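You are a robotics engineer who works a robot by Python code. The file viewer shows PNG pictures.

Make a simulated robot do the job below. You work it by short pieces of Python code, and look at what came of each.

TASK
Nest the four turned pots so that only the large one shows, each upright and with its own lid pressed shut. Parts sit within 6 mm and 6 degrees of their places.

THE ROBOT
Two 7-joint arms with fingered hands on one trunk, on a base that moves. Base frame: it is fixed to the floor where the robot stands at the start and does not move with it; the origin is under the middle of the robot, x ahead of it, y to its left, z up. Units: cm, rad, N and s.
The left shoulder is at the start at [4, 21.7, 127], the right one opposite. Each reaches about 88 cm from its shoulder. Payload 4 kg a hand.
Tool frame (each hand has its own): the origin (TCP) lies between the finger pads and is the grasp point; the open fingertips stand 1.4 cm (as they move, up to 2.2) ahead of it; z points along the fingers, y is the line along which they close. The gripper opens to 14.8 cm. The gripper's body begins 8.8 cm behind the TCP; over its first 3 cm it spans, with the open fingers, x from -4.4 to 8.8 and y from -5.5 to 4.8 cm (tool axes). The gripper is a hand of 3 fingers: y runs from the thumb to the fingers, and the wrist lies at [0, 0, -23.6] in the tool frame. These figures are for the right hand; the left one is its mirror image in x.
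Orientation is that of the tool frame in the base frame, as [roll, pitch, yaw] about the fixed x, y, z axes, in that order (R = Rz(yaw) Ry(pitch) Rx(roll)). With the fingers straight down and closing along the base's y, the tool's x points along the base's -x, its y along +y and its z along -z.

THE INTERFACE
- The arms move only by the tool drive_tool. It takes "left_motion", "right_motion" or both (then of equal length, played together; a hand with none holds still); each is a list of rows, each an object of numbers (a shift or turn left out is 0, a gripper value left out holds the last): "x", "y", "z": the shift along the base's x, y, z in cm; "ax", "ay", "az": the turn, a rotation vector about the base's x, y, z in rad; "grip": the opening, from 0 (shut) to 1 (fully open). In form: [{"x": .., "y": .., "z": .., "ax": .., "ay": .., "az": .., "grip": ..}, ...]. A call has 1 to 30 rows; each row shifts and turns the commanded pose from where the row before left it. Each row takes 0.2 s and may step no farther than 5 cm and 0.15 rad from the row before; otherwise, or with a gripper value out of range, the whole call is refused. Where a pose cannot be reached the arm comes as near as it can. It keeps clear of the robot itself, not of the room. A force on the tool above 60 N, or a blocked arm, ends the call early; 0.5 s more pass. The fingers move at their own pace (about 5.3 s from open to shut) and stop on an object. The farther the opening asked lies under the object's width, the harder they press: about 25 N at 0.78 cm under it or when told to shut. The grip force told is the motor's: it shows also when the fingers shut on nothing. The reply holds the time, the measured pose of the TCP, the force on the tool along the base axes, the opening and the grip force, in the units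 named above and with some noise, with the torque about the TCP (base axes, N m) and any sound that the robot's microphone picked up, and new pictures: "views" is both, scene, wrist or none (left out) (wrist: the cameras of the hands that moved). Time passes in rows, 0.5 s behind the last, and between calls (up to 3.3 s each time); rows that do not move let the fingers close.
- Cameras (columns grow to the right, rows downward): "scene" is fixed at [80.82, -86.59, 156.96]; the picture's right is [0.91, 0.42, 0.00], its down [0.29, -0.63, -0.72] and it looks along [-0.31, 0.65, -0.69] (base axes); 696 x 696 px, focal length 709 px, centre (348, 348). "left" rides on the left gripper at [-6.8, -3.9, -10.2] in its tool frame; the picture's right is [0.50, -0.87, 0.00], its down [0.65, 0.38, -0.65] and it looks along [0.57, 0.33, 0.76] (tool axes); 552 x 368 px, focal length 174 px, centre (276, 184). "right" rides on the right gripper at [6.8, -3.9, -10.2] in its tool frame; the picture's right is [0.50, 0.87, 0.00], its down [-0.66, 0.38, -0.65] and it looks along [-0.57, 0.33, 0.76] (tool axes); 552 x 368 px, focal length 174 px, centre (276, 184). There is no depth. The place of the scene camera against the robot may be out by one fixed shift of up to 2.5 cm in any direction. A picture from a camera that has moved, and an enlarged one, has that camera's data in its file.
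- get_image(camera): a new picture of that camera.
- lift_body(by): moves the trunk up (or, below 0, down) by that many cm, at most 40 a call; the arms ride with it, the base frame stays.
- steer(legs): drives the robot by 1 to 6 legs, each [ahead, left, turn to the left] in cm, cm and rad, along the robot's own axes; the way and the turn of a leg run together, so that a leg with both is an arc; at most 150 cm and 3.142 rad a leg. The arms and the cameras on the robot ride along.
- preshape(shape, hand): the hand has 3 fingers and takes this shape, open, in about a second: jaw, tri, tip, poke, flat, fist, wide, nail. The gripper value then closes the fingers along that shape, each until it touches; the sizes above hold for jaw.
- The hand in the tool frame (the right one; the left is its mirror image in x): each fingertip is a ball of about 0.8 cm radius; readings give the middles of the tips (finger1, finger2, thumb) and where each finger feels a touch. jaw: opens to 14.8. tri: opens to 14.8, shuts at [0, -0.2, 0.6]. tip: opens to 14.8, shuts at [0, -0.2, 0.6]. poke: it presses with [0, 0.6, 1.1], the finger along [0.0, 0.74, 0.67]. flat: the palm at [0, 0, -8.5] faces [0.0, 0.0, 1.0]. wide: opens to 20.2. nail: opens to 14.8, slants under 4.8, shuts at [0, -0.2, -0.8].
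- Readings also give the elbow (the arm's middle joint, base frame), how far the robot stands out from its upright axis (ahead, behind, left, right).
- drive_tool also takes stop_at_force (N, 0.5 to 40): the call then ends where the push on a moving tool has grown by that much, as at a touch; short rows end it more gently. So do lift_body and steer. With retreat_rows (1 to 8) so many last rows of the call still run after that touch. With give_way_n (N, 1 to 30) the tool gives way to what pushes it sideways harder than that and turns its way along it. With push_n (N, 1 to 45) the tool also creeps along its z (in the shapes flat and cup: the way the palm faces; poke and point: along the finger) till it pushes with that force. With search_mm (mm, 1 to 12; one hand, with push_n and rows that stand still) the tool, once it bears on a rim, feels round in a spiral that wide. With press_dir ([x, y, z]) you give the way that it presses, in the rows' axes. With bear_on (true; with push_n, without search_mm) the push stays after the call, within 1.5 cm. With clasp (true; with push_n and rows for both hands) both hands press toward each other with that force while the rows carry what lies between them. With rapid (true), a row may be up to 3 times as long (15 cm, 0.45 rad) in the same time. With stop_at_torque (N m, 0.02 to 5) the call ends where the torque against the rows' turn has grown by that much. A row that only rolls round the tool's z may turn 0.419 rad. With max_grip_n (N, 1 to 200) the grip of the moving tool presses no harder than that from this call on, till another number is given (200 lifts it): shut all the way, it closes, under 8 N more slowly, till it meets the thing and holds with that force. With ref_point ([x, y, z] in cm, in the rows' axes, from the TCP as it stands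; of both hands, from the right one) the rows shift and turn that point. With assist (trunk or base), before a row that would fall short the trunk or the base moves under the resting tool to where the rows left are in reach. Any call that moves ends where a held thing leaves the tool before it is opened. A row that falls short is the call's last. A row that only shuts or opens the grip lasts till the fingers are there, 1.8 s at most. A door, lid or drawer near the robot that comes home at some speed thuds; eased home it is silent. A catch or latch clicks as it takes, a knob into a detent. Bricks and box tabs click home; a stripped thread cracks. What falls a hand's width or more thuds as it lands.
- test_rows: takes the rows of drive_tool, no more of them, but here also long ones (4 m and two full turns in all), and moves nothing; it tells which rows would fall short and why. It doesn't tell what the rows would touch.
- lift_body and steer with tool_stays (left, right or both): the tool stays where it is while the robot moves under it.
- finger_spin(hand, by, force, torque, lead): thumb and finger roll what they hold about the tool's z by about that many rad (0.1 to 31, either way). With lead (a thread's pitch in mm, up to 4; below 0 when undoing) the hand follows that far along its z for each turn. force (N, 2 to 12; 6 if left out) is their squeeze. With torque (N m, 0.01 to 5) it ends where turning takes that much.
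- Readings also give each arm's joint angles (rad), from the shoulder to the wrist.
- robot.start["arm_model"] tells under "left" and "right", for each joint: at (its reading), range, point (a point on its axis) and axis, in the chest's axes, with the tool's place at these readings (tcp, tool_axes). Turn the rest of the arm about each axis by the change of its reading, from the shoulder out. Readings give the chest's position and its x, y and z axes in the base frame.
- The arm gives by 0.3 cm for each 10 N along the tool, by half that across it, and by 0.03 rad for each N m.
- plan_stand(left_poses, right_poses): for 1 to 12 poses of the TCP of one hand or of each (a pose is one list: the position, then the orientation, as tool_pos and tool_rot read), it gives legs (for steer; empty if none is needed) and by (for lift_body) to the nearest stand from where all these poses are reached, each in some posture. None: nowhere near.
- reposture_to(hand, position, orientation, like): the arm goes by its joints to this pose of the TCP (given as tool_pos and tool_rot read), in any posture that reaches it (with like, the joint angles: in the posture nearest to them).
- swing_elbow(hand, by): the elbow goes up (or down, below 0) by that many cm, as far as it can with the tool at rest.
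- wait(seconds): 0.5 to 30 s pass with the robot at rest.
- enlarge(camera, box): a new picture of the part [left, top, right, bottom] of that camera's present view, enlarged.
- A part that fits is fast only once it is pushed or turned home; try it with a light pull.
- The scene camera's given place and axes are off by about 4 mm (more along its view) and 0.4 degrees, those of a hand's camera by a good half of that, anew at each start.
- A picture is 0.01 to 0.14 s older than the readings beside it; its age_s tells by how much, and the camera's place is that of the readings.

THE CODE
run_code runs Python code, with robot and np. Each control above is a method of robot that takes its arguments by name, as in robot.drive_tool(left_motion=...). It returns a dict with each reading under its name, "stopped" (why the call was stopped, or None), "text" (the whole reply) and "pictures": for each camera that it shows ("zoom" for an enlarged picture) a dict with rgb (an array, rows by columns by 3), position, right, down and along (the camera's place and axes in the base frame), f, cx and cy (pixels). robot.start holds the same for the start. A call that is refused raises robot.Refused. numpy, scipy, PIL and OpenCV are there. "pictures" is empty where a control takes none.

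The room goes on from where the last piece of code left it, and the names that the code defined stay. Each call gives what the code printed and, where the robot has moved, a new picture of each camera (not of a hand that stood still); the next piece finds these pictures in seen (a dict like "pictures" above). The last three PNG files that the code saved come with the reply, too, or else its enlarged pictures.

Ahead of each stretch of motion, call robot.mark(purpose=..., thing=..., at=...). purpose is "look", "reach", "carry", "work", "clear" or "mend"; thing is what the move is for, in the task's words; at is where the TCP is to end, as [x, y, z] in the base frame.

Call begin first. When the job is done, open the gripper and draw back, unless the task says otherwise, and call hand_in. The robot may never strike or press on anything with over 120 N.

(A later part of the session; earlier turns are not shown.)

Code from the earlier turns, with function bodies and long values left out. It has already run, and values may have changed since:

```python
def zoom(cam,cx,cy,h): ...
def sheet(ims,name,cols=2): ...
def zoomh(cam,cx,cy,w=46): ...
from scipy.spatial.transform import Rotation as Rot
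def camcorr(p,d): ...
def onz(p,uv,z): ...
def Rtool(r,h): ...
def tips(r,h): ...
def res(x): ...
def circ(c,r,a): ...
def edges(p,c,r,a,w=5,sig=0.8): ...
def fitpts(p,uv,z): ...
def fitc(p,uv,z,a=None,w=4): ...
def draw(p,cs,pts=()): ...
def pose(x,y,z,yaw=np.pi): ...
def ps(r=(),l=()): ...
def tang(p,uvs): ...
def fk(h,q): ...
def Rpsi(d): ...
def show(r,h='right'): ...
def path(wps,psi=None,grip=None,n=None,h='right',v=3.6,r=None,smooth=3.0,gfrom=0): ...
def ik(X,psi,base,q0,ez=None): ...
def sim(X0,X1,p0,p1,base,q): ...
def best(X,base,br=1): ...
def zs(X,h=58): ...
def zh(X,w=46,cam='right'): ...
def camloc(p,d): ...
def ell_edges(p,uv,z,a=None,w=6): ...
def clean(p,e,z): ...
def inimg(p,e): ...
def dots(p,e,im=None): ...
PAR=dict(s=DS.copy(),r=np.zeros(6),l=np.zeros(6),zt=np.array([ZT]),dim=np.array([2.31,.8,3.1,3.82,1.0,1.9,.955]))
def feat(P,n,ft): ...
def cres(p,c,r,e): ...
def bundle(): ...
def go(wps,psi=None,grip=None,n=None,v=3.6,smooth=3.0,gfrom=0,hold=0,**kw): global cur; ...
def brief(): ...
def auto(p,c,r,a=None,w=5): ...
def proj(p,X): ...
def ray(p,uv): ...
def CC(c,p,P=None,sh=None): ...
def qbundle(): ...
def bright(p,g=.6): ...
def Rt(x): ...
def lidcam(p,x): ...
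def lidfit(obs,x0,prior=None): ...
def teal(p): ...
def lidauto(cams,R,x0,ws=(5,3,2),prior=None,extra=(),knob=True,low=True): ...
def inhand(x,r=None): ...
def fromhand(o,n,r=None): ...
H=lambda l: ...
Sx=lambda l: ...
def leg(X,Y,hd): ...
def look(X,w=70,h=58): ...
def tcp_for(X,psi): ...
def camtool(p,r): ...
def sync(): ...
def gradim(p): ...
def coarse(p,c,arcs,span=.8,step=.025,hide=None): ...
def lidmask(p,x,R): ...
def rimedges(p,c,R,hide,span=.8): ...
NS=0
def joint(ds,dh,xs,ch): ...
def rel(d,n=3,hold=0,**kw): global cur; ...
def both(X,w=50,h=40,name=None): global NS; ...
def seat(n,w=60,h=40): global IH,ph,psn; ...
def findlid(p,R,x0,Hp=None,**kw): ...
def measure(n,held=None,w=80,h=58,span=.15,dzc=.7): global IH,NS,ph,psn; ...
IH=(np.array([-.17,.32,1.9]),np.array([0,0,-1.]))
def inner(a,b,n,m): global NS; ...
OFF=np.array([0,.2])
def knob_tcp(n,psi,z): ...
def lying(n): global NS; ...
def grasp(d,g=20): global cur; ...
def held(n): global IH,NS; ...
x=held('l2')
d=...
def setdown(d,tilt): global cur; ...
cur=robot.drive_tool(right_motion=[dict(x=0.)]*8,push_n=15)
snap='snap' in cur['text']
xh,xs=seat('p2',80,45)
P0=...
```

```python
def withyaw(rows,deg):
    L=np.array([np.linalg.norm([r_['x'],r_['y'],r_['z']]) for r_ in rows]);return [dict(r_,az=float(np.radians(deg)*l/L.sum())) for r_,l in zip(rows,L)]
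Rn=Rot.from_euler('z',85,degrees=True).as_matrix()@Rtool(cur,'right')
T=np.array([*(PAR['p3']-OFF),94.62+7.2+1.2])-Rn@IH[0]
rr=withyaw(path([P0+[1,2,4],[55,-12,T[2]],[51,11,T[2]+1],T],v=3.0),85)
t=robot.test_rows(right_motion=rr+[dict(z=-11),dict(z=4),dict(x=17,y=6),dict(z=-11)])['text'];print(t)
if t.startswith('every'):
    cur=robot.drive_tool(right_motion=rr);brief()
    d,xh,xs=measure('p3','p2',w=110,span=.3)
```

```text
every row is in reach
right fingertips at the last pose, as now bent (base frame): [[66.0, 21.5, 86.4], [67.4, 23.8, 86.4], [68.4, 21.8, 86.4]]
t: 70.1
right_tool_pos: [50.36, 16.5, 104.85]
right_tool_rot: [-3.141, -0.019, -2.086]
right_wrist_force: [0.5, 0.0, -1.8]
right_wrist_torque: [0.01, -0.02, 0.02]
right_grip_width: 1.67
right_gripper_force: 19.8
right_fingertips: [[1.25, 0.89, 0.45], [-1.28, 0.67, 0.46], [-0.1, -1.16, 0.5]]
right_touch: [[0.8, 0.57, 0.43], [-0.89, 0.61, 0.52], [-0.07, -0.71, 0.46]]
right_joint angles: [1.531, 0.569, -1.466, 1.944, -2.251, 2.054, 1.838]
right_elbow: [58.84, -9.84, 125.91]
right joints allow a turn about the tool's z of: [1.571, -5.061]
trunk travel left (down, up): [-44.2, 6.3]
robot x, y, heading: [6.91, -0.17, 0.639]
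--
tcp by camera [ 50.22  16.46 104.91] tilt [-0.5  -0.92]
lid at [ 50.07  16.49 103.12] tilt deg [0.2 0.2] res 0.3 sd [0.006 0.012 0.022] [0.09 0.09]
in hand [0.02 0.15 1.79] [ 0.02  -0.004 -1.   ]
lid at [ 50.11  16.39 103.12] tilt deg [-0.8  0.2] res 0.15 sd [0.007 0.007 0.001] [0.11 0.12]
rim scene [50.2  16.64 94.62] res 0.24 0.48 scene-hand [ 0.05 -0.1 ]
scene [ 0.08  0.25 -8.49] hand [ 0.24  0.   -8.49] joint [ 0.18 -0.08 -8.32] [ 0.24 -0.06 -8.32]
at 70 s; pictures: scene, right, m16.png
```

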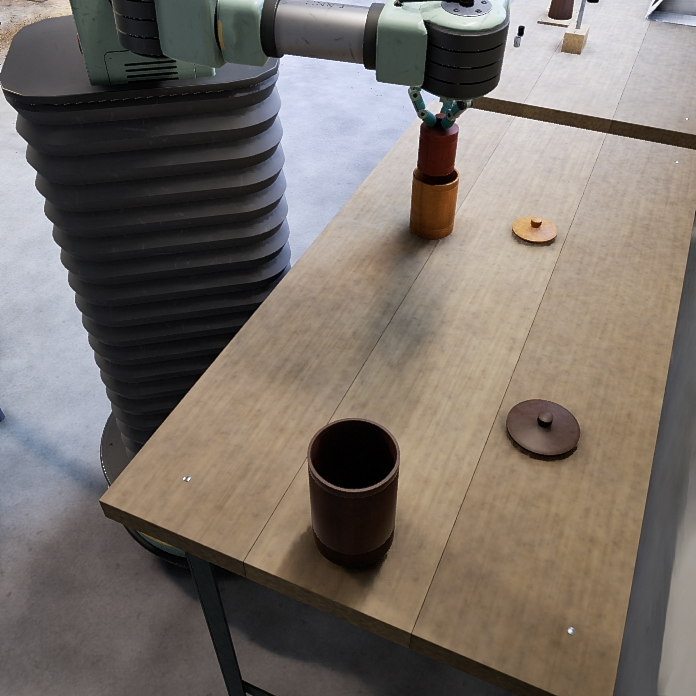

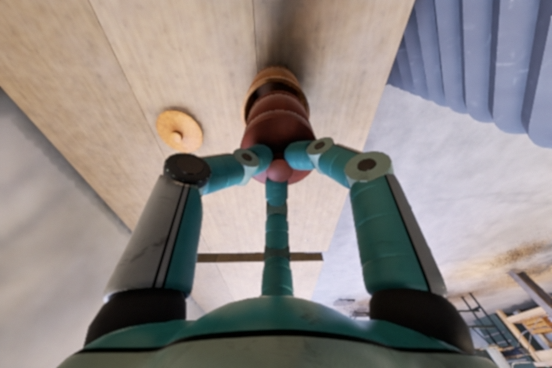

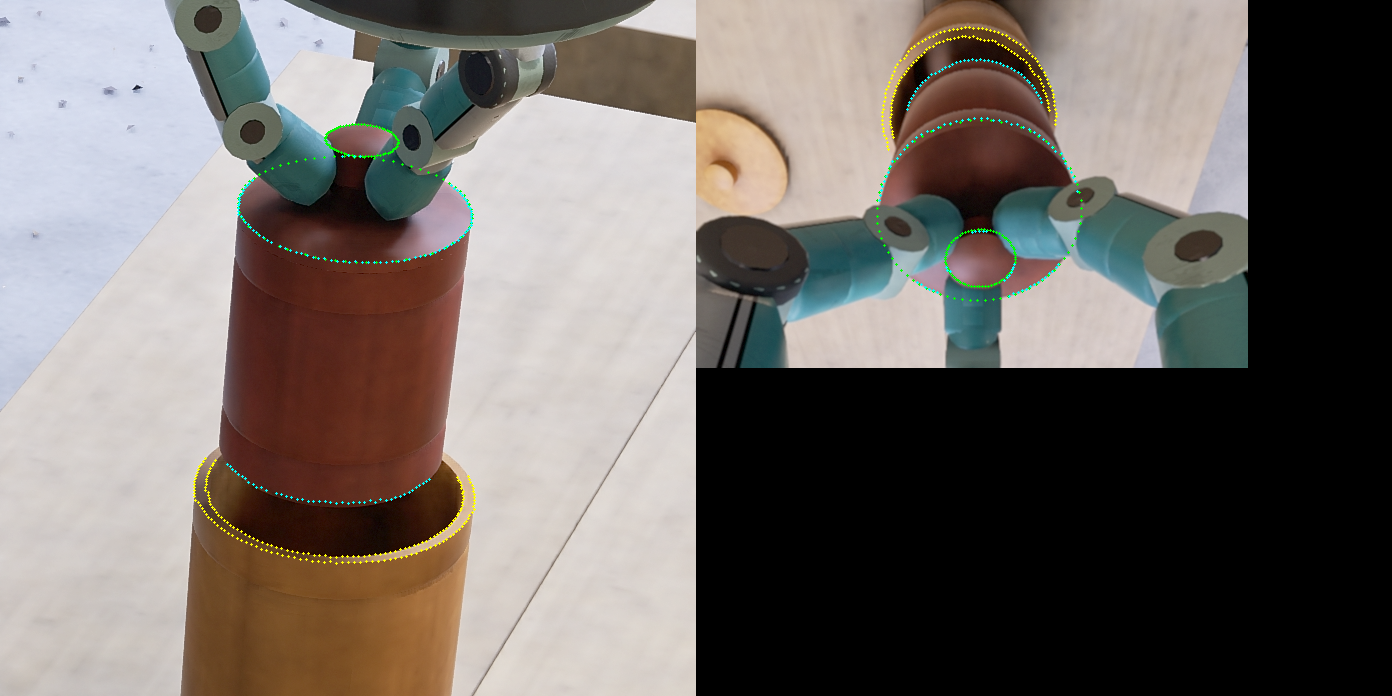

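```python
robot.mark(purpose='carry',thing='red pot, into the orange pot',at=[50.5,16.45,94.4])
cur=robot.drive_tool(right_motion=[dict(x=.11,y=-.02,z=-.15),dict(x=.1,y=-.02,z=-.3)]+[dict(z=-.7)]*13+[dict(z=-.3)]+[dict(z=-.14)]*13,stop_at_force=2.5);brief()
sync();_=both(np.array(cur['right_tool_pos'])-[0,0,.5],100,45)
```

```text
t: 76.0
right_tool_pos: [50.54, 16.37, 94.75]
right_tool_rot: [3.141, -0.019, -2.086]
right_wrist_force: [0.5, -0.4, 0.5]
right_wrist_torque: [0.02, 0.02, 0.01]
right_grip_width: 1.63
right_gripper_force: 19.6
right_fingertips: [[1.36, 0.73, 0.48], [-1.28, 0.67, 0.46], [-0.1, -1.16, 0.5]]
right_touch: [[0.83, 0.53, 0.52], [-0.77, 0.67, 0.51], [0.03, -0.84, 0.49]]
right_joint angles: [1.333, 0.571, -1.532, 1.904, -2.384, 1.895, 1.878]
right_elbow: [58.61, -10.63, 119.64]
right joints allow a turn about the tool's z of: [1.396, -5.236]
trunk travel left (down, up): [-44.2, 6.4]
robot x, y, heading: [6.91, -0.17, 0.639]
stopped in row 21 (right hand): the force on the tool changed by as much as was asked; the commanded pose now lies on the row's line, as far along as the tool got
--
tcp by camera [50.49 16.29 94.65] tilt [-0.71 -1.03]
at 76 s; pictures: scene, right, b17.png
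```

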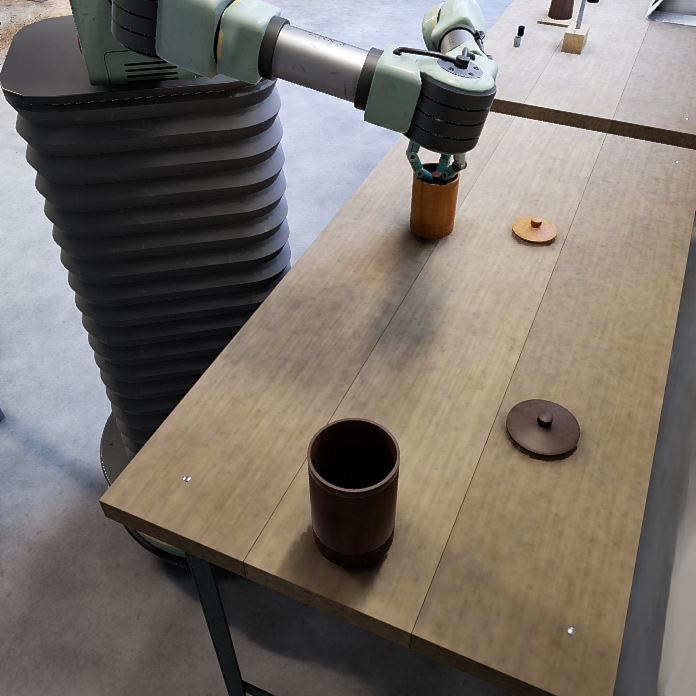

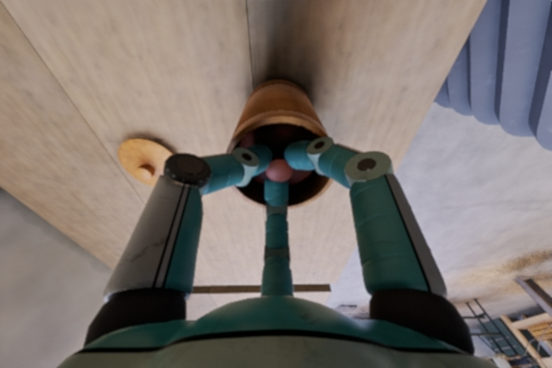

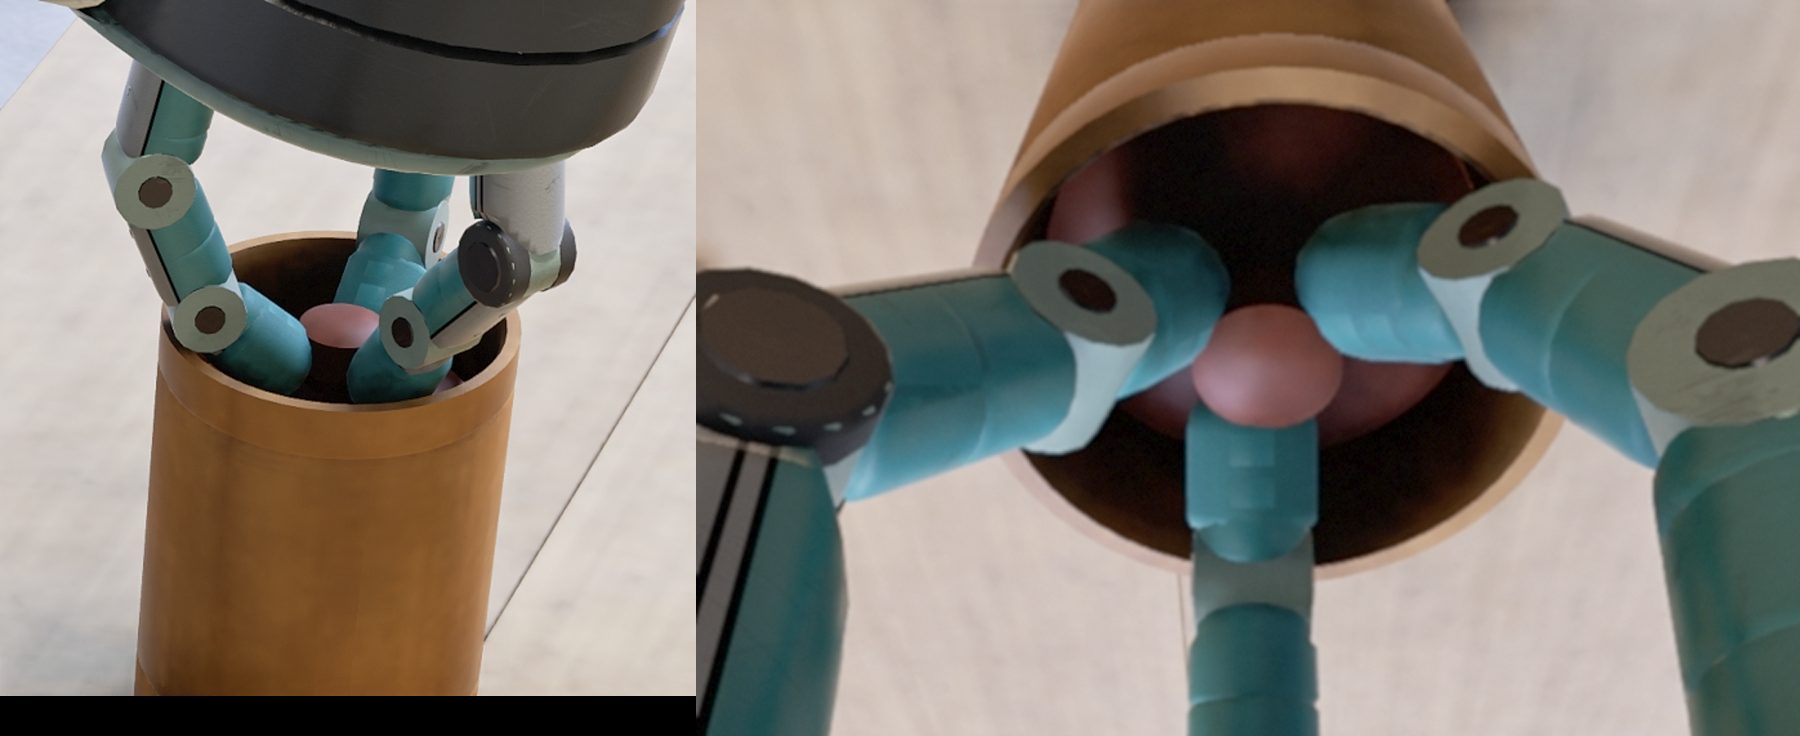

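```python
robot.mark(purpose='clear',thing='red pot',at=[50.5,16.35,98.8])
cur=robot.drive_tool(right_motion=[dict(z=.15),dict(z=.1,grip=1.95/14.8),dict(z=.1),dict(z=.1,grip=2.3/14.8),dict(z=.1),dict(z=.5),dict(z=1.1),dict(z=1.2,grip=3.4/14.8),dict(z=.8)]);brief()
sync();a,b=both([*PAR['p3'],93.8],80,45)
inner(a,b,'p3','p2')
```

```text
t: 78.3
right_tool_pos: [50.59, 16.27, 98.96]
right_tool_rot: [-3.141, -0.018, -2.088]
right_wrist_force: [-1.5, -0.7, -0.5]
right_wrist_torque: [0.01, -0.06, -0.01]
right_grip_width: 3.49
right_gripper_force: 0.1
right_fingertips: [[2.23, 1.29, 0.61], [-2.15, 1.27, 0.51], [-0.01, -2.53, 0.6]]
right_joint angles: [1.415, 0.576, -1.506, 1.932, -2.33, 1.962, 1.862]
right_elbow: [58.76, -10.5, 122.43]
right joints allow a turn about the tool's z of: [1.571, -5.061]
trunk travel left (down, up): [-44.2, 6.4]
robot x, y, heading: [6.91, -0.17, 0.639]
--
tcp by camera [50.6  16.27 98.91] tilt [-0.56 -0.94]
lid at [50.09 16.72 91.77] tilt deg [-0.3 -0.2] res 0.25 sd [0.005 0.011 0.015] [0.19 0.14]
rim [50.21 16.69 94.62] scene-hand [-0.14  0.2   0.  ] inner lid - rim [-0.12  0.03 -2.86]
at 78 s; pictures: scene, right, b18.png, i19.png
```

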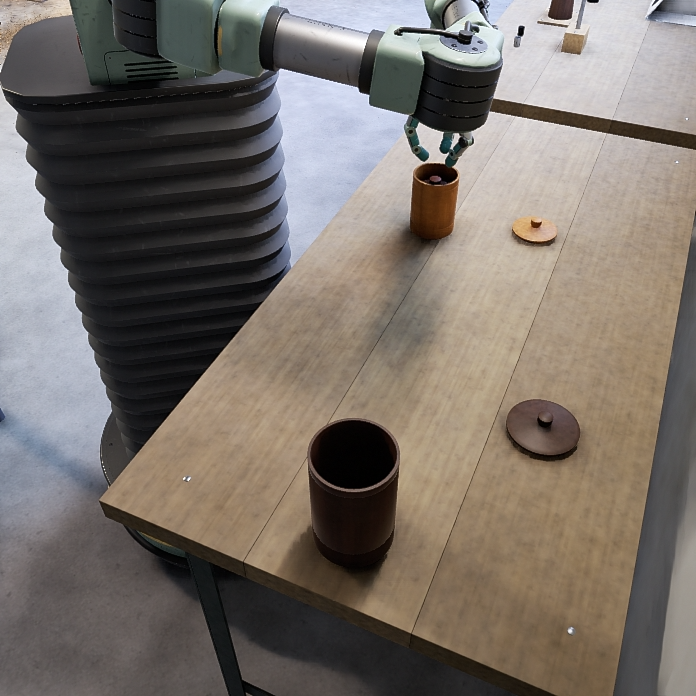

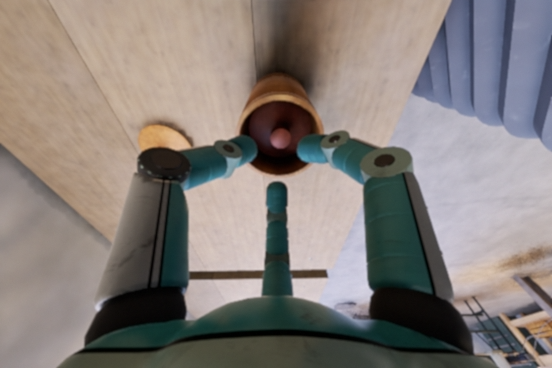

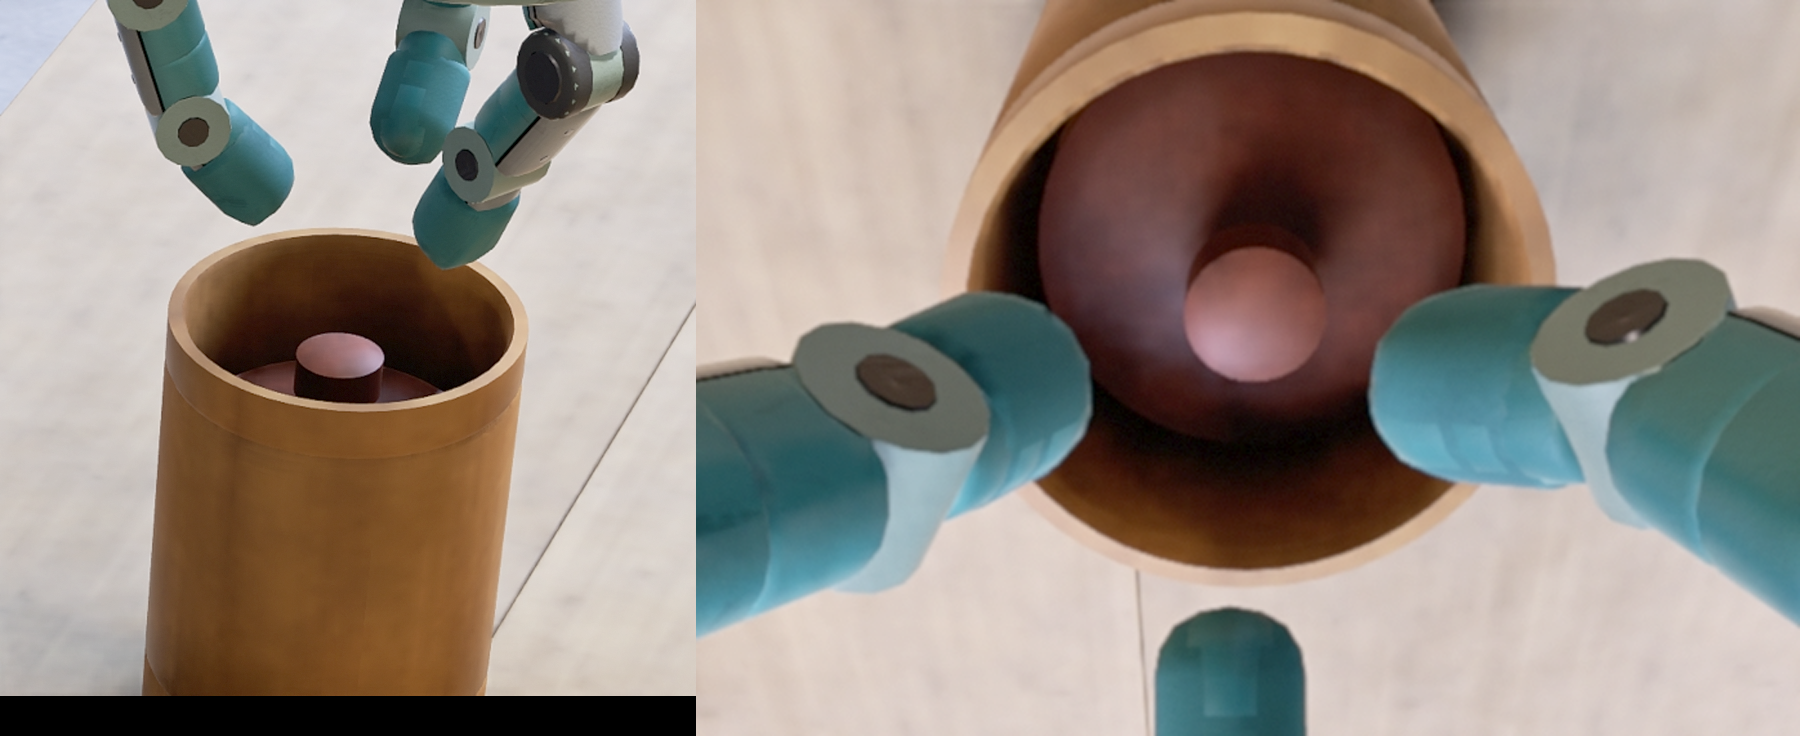

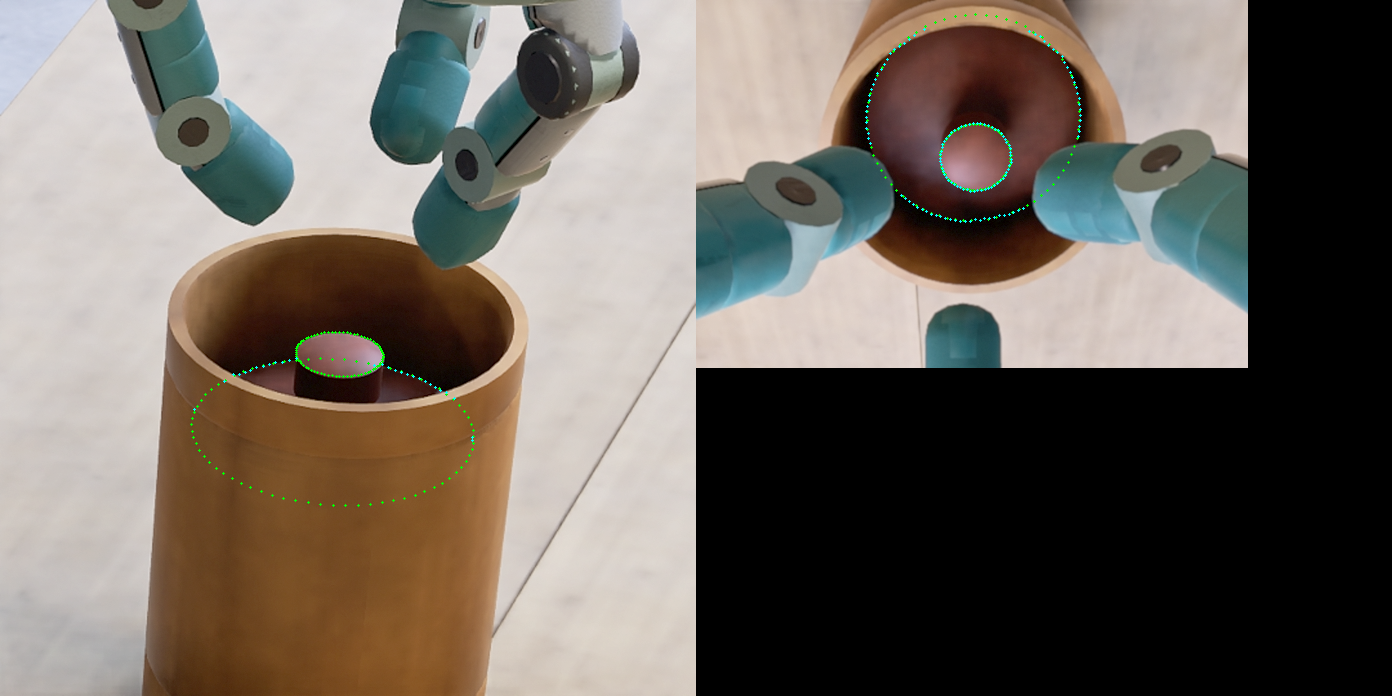

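```python
OFF=np.array([-.1,.15])
T=knob_tcp('l3',60,88.9)
robot.mark(purpose='reach',thing='lid of the orange pot',at=[T[0],T[1],86.9])
go([[61,20.4,98.6],T+[0,0,3],T],psi=60,smooth=1.8,n=10)
d=lying('l3')
```

```text
t: 80.7
right_tool_pos: [67.49, 22.5, 88.89]
right_tool_rot: [-3.141, -0.001, -2.096]
right_wrist_force: [0.3, 0.2, -0.4]
right_wrist_torque: [0.0, 0.03, 0.02]
right_grip_width: 3.53
right_gripper_force: 0.0
right_fingertips: [[2.23, 1.29, 0.61], [-2.15, 1.27, 0.51], [-0.01, -2.53, 0.6]]
right_joint angles: [1.312, 0.358, -1.538, 0.983, -2.244, 1.662, 1.299]
right_elbow: [56.0, -3.12, 118.33]
right joints allow a turn about the tool's z of: [1.92, -4.363]
trunk travel left (down, up): [-44.2, 6.4]
robot x, y, heading: [6.91, -0.17, 0.639]
--
tcp by camera [67.38 22.53 88.83] tilt [-0.07 -0.12]
lid at [67.29 22.66 84.7 ] tilt deg [0.3 0.2] res 0.12 sd [0.005 0.007 0.014] [0.16 0.21]
in hand [-0.08  0.14  4.13] [ 0.005 -0.005 -1.   ]
to go [ 0.04 -0.05 -2.01]
at 81 s; pictures: scene, right, l20.png
```

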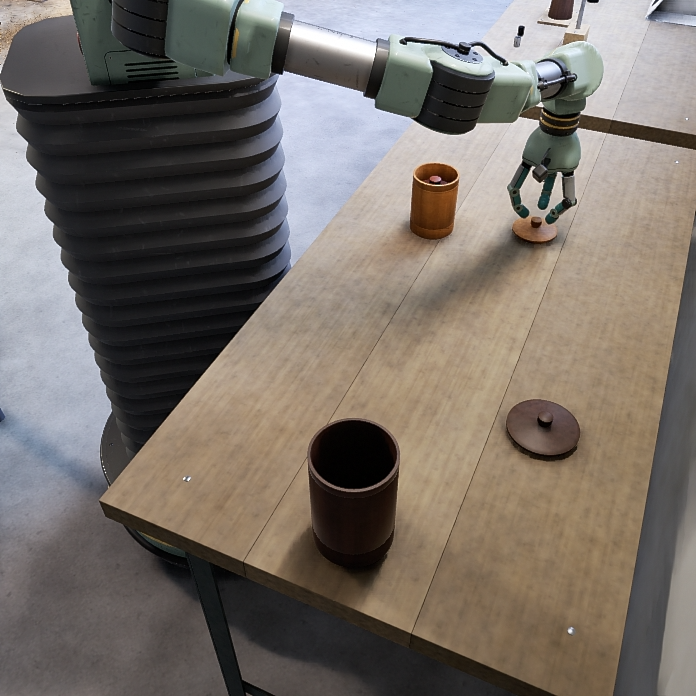

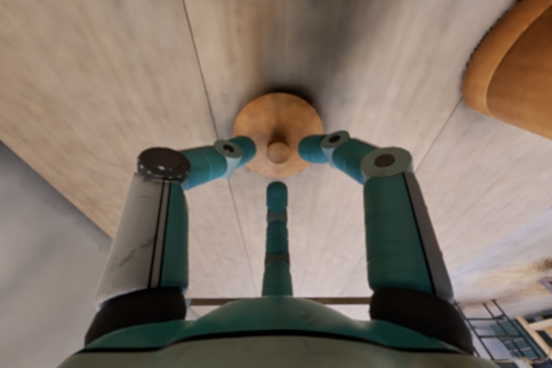

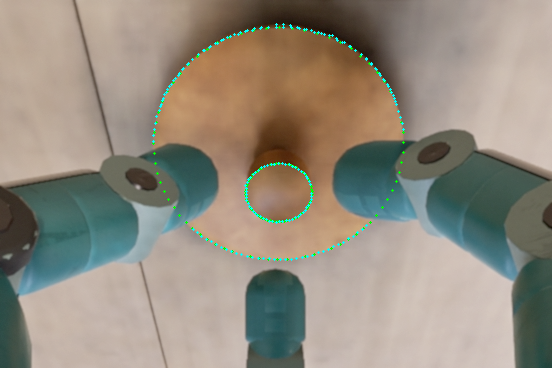

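```python
grasp(d);x=held('l3')
if cur['stopped'] is None and 1.2<cur['right_grip_width']<2 and np.hypot(*x[3:])<.06:
    T=tcp_for([*(PAR['p3']-OFF),94.62+1.6],60)
    robot.mark(purpose='carry',thing='lid of the orange pot',at=[T[0],T[1],T[2]-1.3])
    P0=np.array(cur['right_tool_pos']);go([P0+[0,0,3],P0+[-4,-1.5,13],T+[1,.3,2],T],psi=60,smooth=1.8,n=12)
    d,xh,xs=measure('p3',w=105,h=45)
```

```text
t: 83.8
right_tool_pos: [67.54, 22.6, 86.73]
right_tool_rot: [-3.141, -0.001, -2.096]
right_wrist_force: [-0.6, -0.3, 0.5]
right_mean force: [0.02, -0.04, 0.12]
right_wrist_torque: [0.0, -0.01, 0.02]
right_grip_width: 1.46
right_gripper_force: 14.2
right_fingertips: [[1.48, 0.91, 0.47], [-1.11, 0.62, 0.53], [0.05, -1.19, 0.49]]
right_touch: [[1.1, 0.63, 0.53], [-0.68, 0.45, 0.53], [0.13, -0.68, 0.55]]
right_joint angles: [1.278, 0.335, -1.534, 0.93, -2.246, 1.62, 1.29]
right_elbow: [55.87, -2.56, 117.19]
right joints allow a turn about the tool's z of: [1.92, -4.363]
trunk travel left (down, up): [-44.2, 6.4]
robot x, y, heading: [6.91, -0.17, 0.639]
--
tcp by camera [67.36 22.56 86.79] tilt [-0.07 -0.13]
lid at [67.12 22.64 84.94] tilt deg [1.4 0. ] res 0.19 sd [0.004 0.006 0.012] [0.15 0.19]
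in hand [0.05 0.25 1.85] [ 0.023 -0.013 -1.   ]
t: 86.7
right_tool_pos: [50.71, 16.29, 98.02]
right_tool_rot: [-3.139, -0.001, -2.096]
right_wrist_force: [-1.1, -0.3, -0.1]
right_wrist_torque: [0.0, 0.0, 0.0]
right_grip_width: 1.43
right_gripper_force: 14.0
right_fingertips: [[1.53, 0.9, 0.56], [-1.08, 0.62, 0.62], [0.05, -1.19, 0.49]]
right_touch: [[1.08, 0.69, 0.43], [-0.62, 0.61, 0.51], [0.05, -0.72, 0.52]]
right_joint angles: [1.405, 0.583, -1.525, 1.943, -2.34, 1.922, 1.897]
right_elbow: [58.75, -10.6, 121.91]
right joints allow a turn about the tool's z of: [1.396, -5.061]
trunk travel left (down, up): [-44.2, 6.4]
robot x, y, heading: [6.91, -0.17, 0.639]
--
tcp by camera [50.58 16.29 97.99] tilt [ 0.09 -0.13]
lid at [50.31 16.33 96.16] tilt deg [ 1.4 -0.3] res 0.26 sd [0.005 0.006 0.013] [0.16 0.22]
in hand [0.09 0.25 1.83] [ 0.024 -0.01  -1.   ]
lid at [50.31 16.45 96.16] tilt deg [ 0.9 -0.2] res 0.15 sd [0.006 0.01  0.001] [0.11 0.1 ]
rim scene [50.21 16.69 94.62] res 0.23 0.23 scene-hand [-0.    0.12]
scene [-0.1   0.24 -1.54] hand [-0.05  0.15 -1.54] joint [-0.06  0.1  -1.46] [-0.05  0.1  -1.46]
at 87 s; pictures: scene, right, m21.png
```

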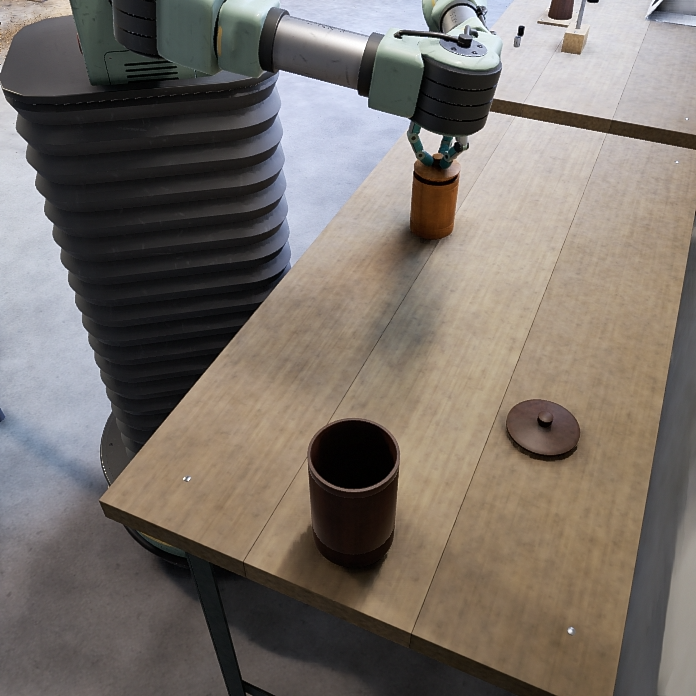

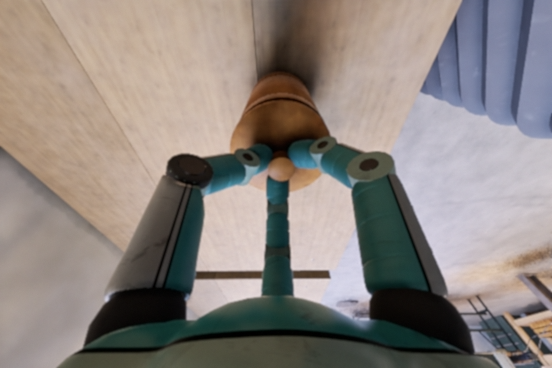

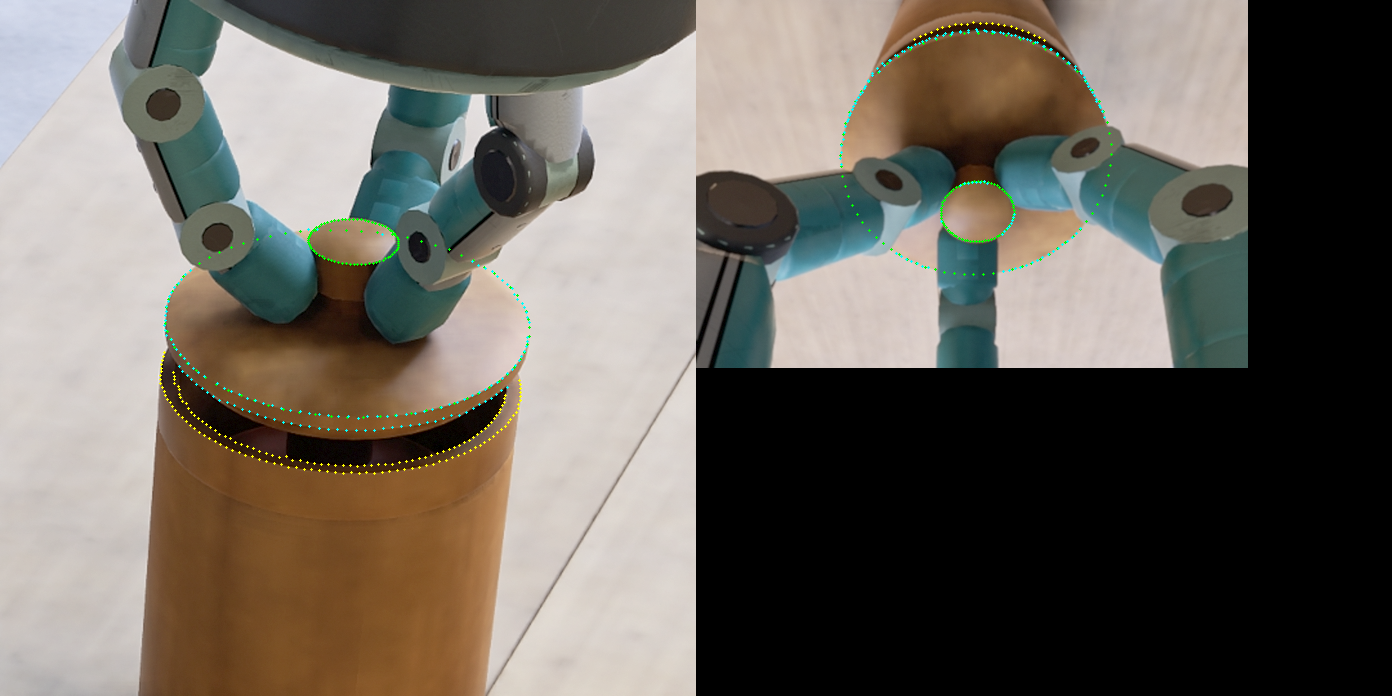

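```python
robot.mark(purpose='work',thing='lid of the orange pot',at=[50.55,16.45,96.8])
setdown(d+[0,.02,0],(xh[3:]+xs[3:])/2);xh,xs=seat('p3',105,45)
```

```text
t: 89.5
right_tool_pos: [50.66, 16.63, 96.89]
right_tool_rot: [-3.13, -0.02, -2.087]
right_wrist_force: [0.8, -0.9, 4.4]
right_wrist_torque: [0.04, 0.0, 0.04]
right_grip_width: 1.48
right_gripper_force: 20.1
right_fingertips: [[1.44, 0.98, 0.51], [-1.16, 0.77, 0.53], [0.02, -1.14, 0.6]]
right_touch: [[1.11, 0.88, 0.5], [-0.69, 0.51, 0.7], [0.15, -0.59, 0.56]]
right_joint angles: [1.396, 0.564, -1.545, 1.913, -2.347, 1.918, 1.881]
right_elbow: [58.91, -10.07, 121.66]
right joints allow a turn about the tool's z of: [1.396, -5.061]
trunk travel left (down, up): [-44.2, 6.4]
robot x, y, heading: [6.91, -0.18, 0.639]
--
tcp by camera [50.56 16.46 96.87] tilt [ 0.01 -1.35]
lid at [50.26 16.42 95.1 ] tilt deg [-0.4 -0. ] res 0.22 sd [0.006 0.006 0.013] [0.16 0.25]
in hand [0.14 0.26 1.77] [ 0.014 -0.008 -1.   ]
lid at [50.17 16.93 94.92] tilt deg [-0.3  0. ] res 0.1 sd [0.006 0.009 0.   ] [0.09 0.09]
gap if centred on the old place 0.141 rest [-0.03 -0.01]
at 89 s; pictures: scene, right, b22.png
```

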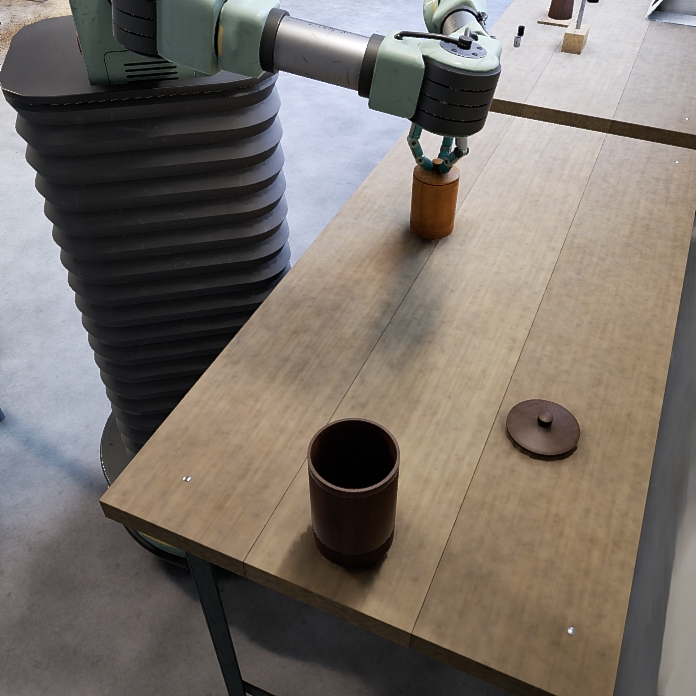

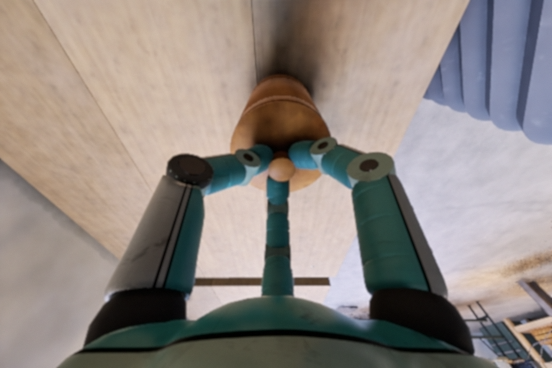

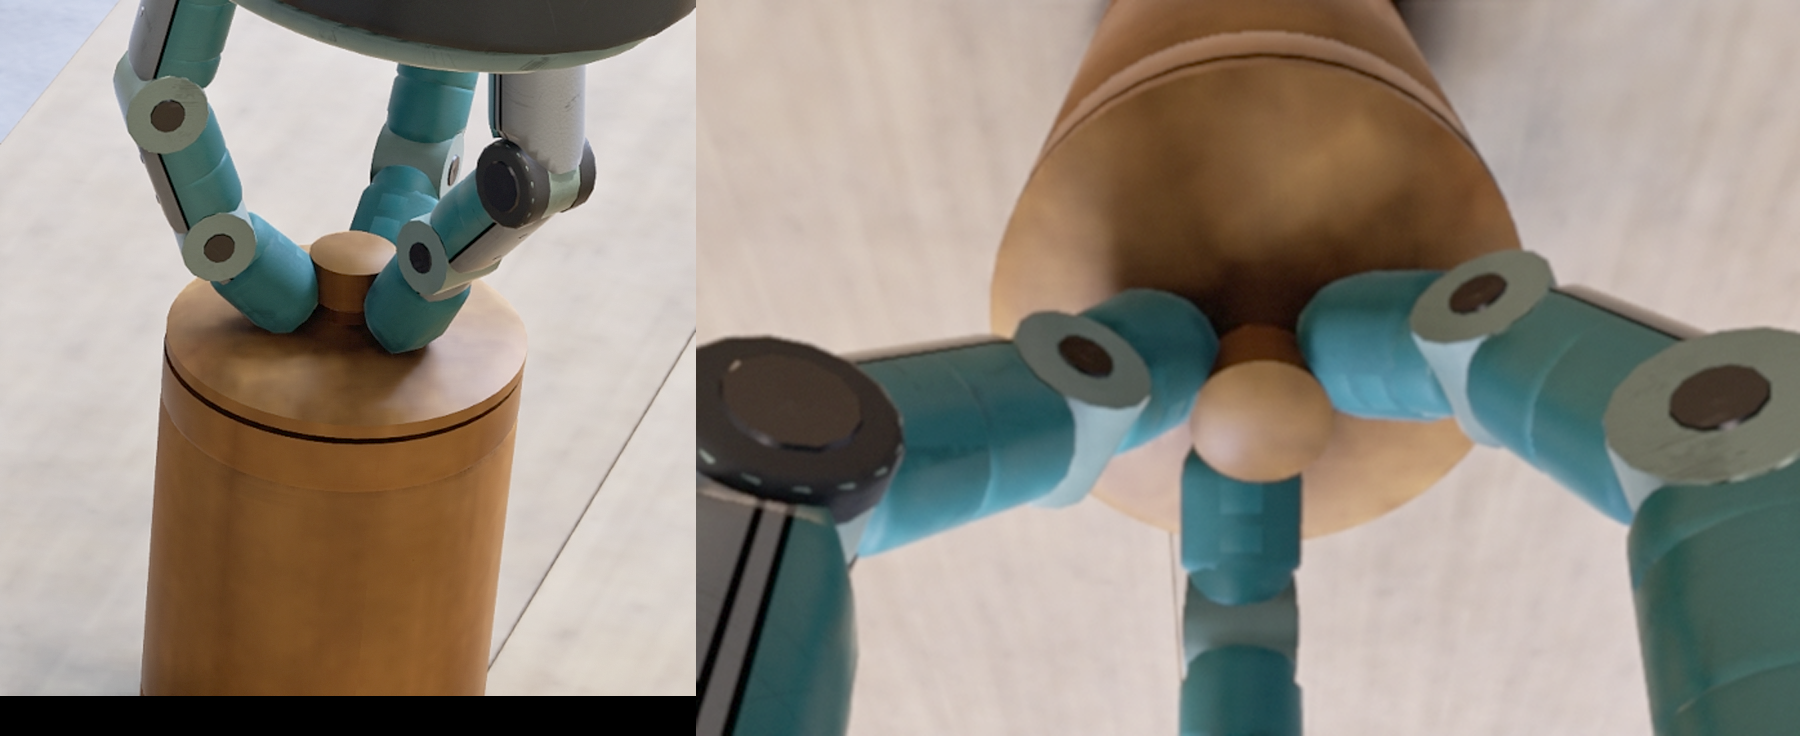

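```python
cur=robot.drive_tool(right_motion=[dict(x=0.)]*8,push_n=15);brief()
snap='snap' in cur['text']
xh,xs=seat('p3',105,45)
if snap:
    robot.mark(purpose='carry',thing='orange pot, shut',at=[63.2,-45.9,97.5])
    rel([0,0,2.4],4)
    sync();_=both(np.array(cur['right_tool_pos'])-[0,0,6],110,58)
```

```text
t: 91.2
right_tool_pos: [50.66, 16.63, 96.75]
right_tool_rot: [-3.132, -0.011, -2.087]
right_wrist_force: [0.0, -1.9, 13.2]
right_mean force: [-0.21, -1.1, 11.7]
right_wrist_torque: [0.13, -0.03, 0.02]
right_grip_width: 1.51
right_gripper_force: 19.5
right_fingertips: [[1.5, 1.03, 0.51], [-1.13, 0.64, 0.38], [0.02, -1.14, 0.6]]
right_touch: [[1.11, 0.69, 0.58], [-0.77, 0.45, 0.77], [0.05, -0.72, 0.53]]
right_joint angles: [1.389, 0.565, -1.543, 1.911, -2.353, 1.909, 1.883]
right_elbow: [58.76, -9.74, 121.21]
right joints allow a turn about the tool's z of: [1.396, -5.061]
trunk travel left (down, up): [-44.2, 6.4]
robot x, y, heading: [6.91, -0.18, 0.639]
heard: snap
--
tcp by camera [50.6  16.51 96.68] tilt [ 0.13 -0.84]
lid at [50.29 16.53 94.91] tilt deg [-0.  -0.2] res 0.29 sd [0.005 0.007 0.013] [0.15 0.22]
in hand [0.11 0.29 1.77] [ 0.013 -0.006 -1.   ]
lid at [50.23 16.76 94.92] tilt deg [-0.3 -0. ] res 0.14 sd [0.006 0.009 0.   ] [0.1 0.1]
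gap if centred on the old place 0.035 rest [-0.03 -0.01]
t: 92.6
right_tool_pos: [50.72, 16.6, 98.56]
right_tool_rot: [-3.134, -0.016, -2.09]
right_wrist_force: [0.2, 0.6, -2.2]
right_wrist_torque: [-0.04, 0.01, 0.0]
right_grip_width: 1.49
right_gripper_force: 20.4
right_fingertips: [[1.34, 1.12, 0.55], [-1.05, 0.81, 0.53], [0.02, -1.14, 0.6]]
right_touch: [[0.95, 0.79, 0.5], [-0.71, 0.62, 0.63], [0.06, -0.54, 0.43]]
right_joint angles: [1.424, 0.569, -1.529, 1.923, -2.327, 1.939, 1.88]
right_elbow: [58.83, -9.98, 122.78]
right joints allow a turn about the tool's z of: [1.571, -5.061]
trunk travel left (down, up): [-44.2, 6.4]
robot x, y, heading: [6.91, -0.17, 0.639]
--
tcp by camera [50.69 16.66 98.47] tilt [-0.31 -0.95]
at 93 s; pictures: scene, right, b23.png, b24.png
```

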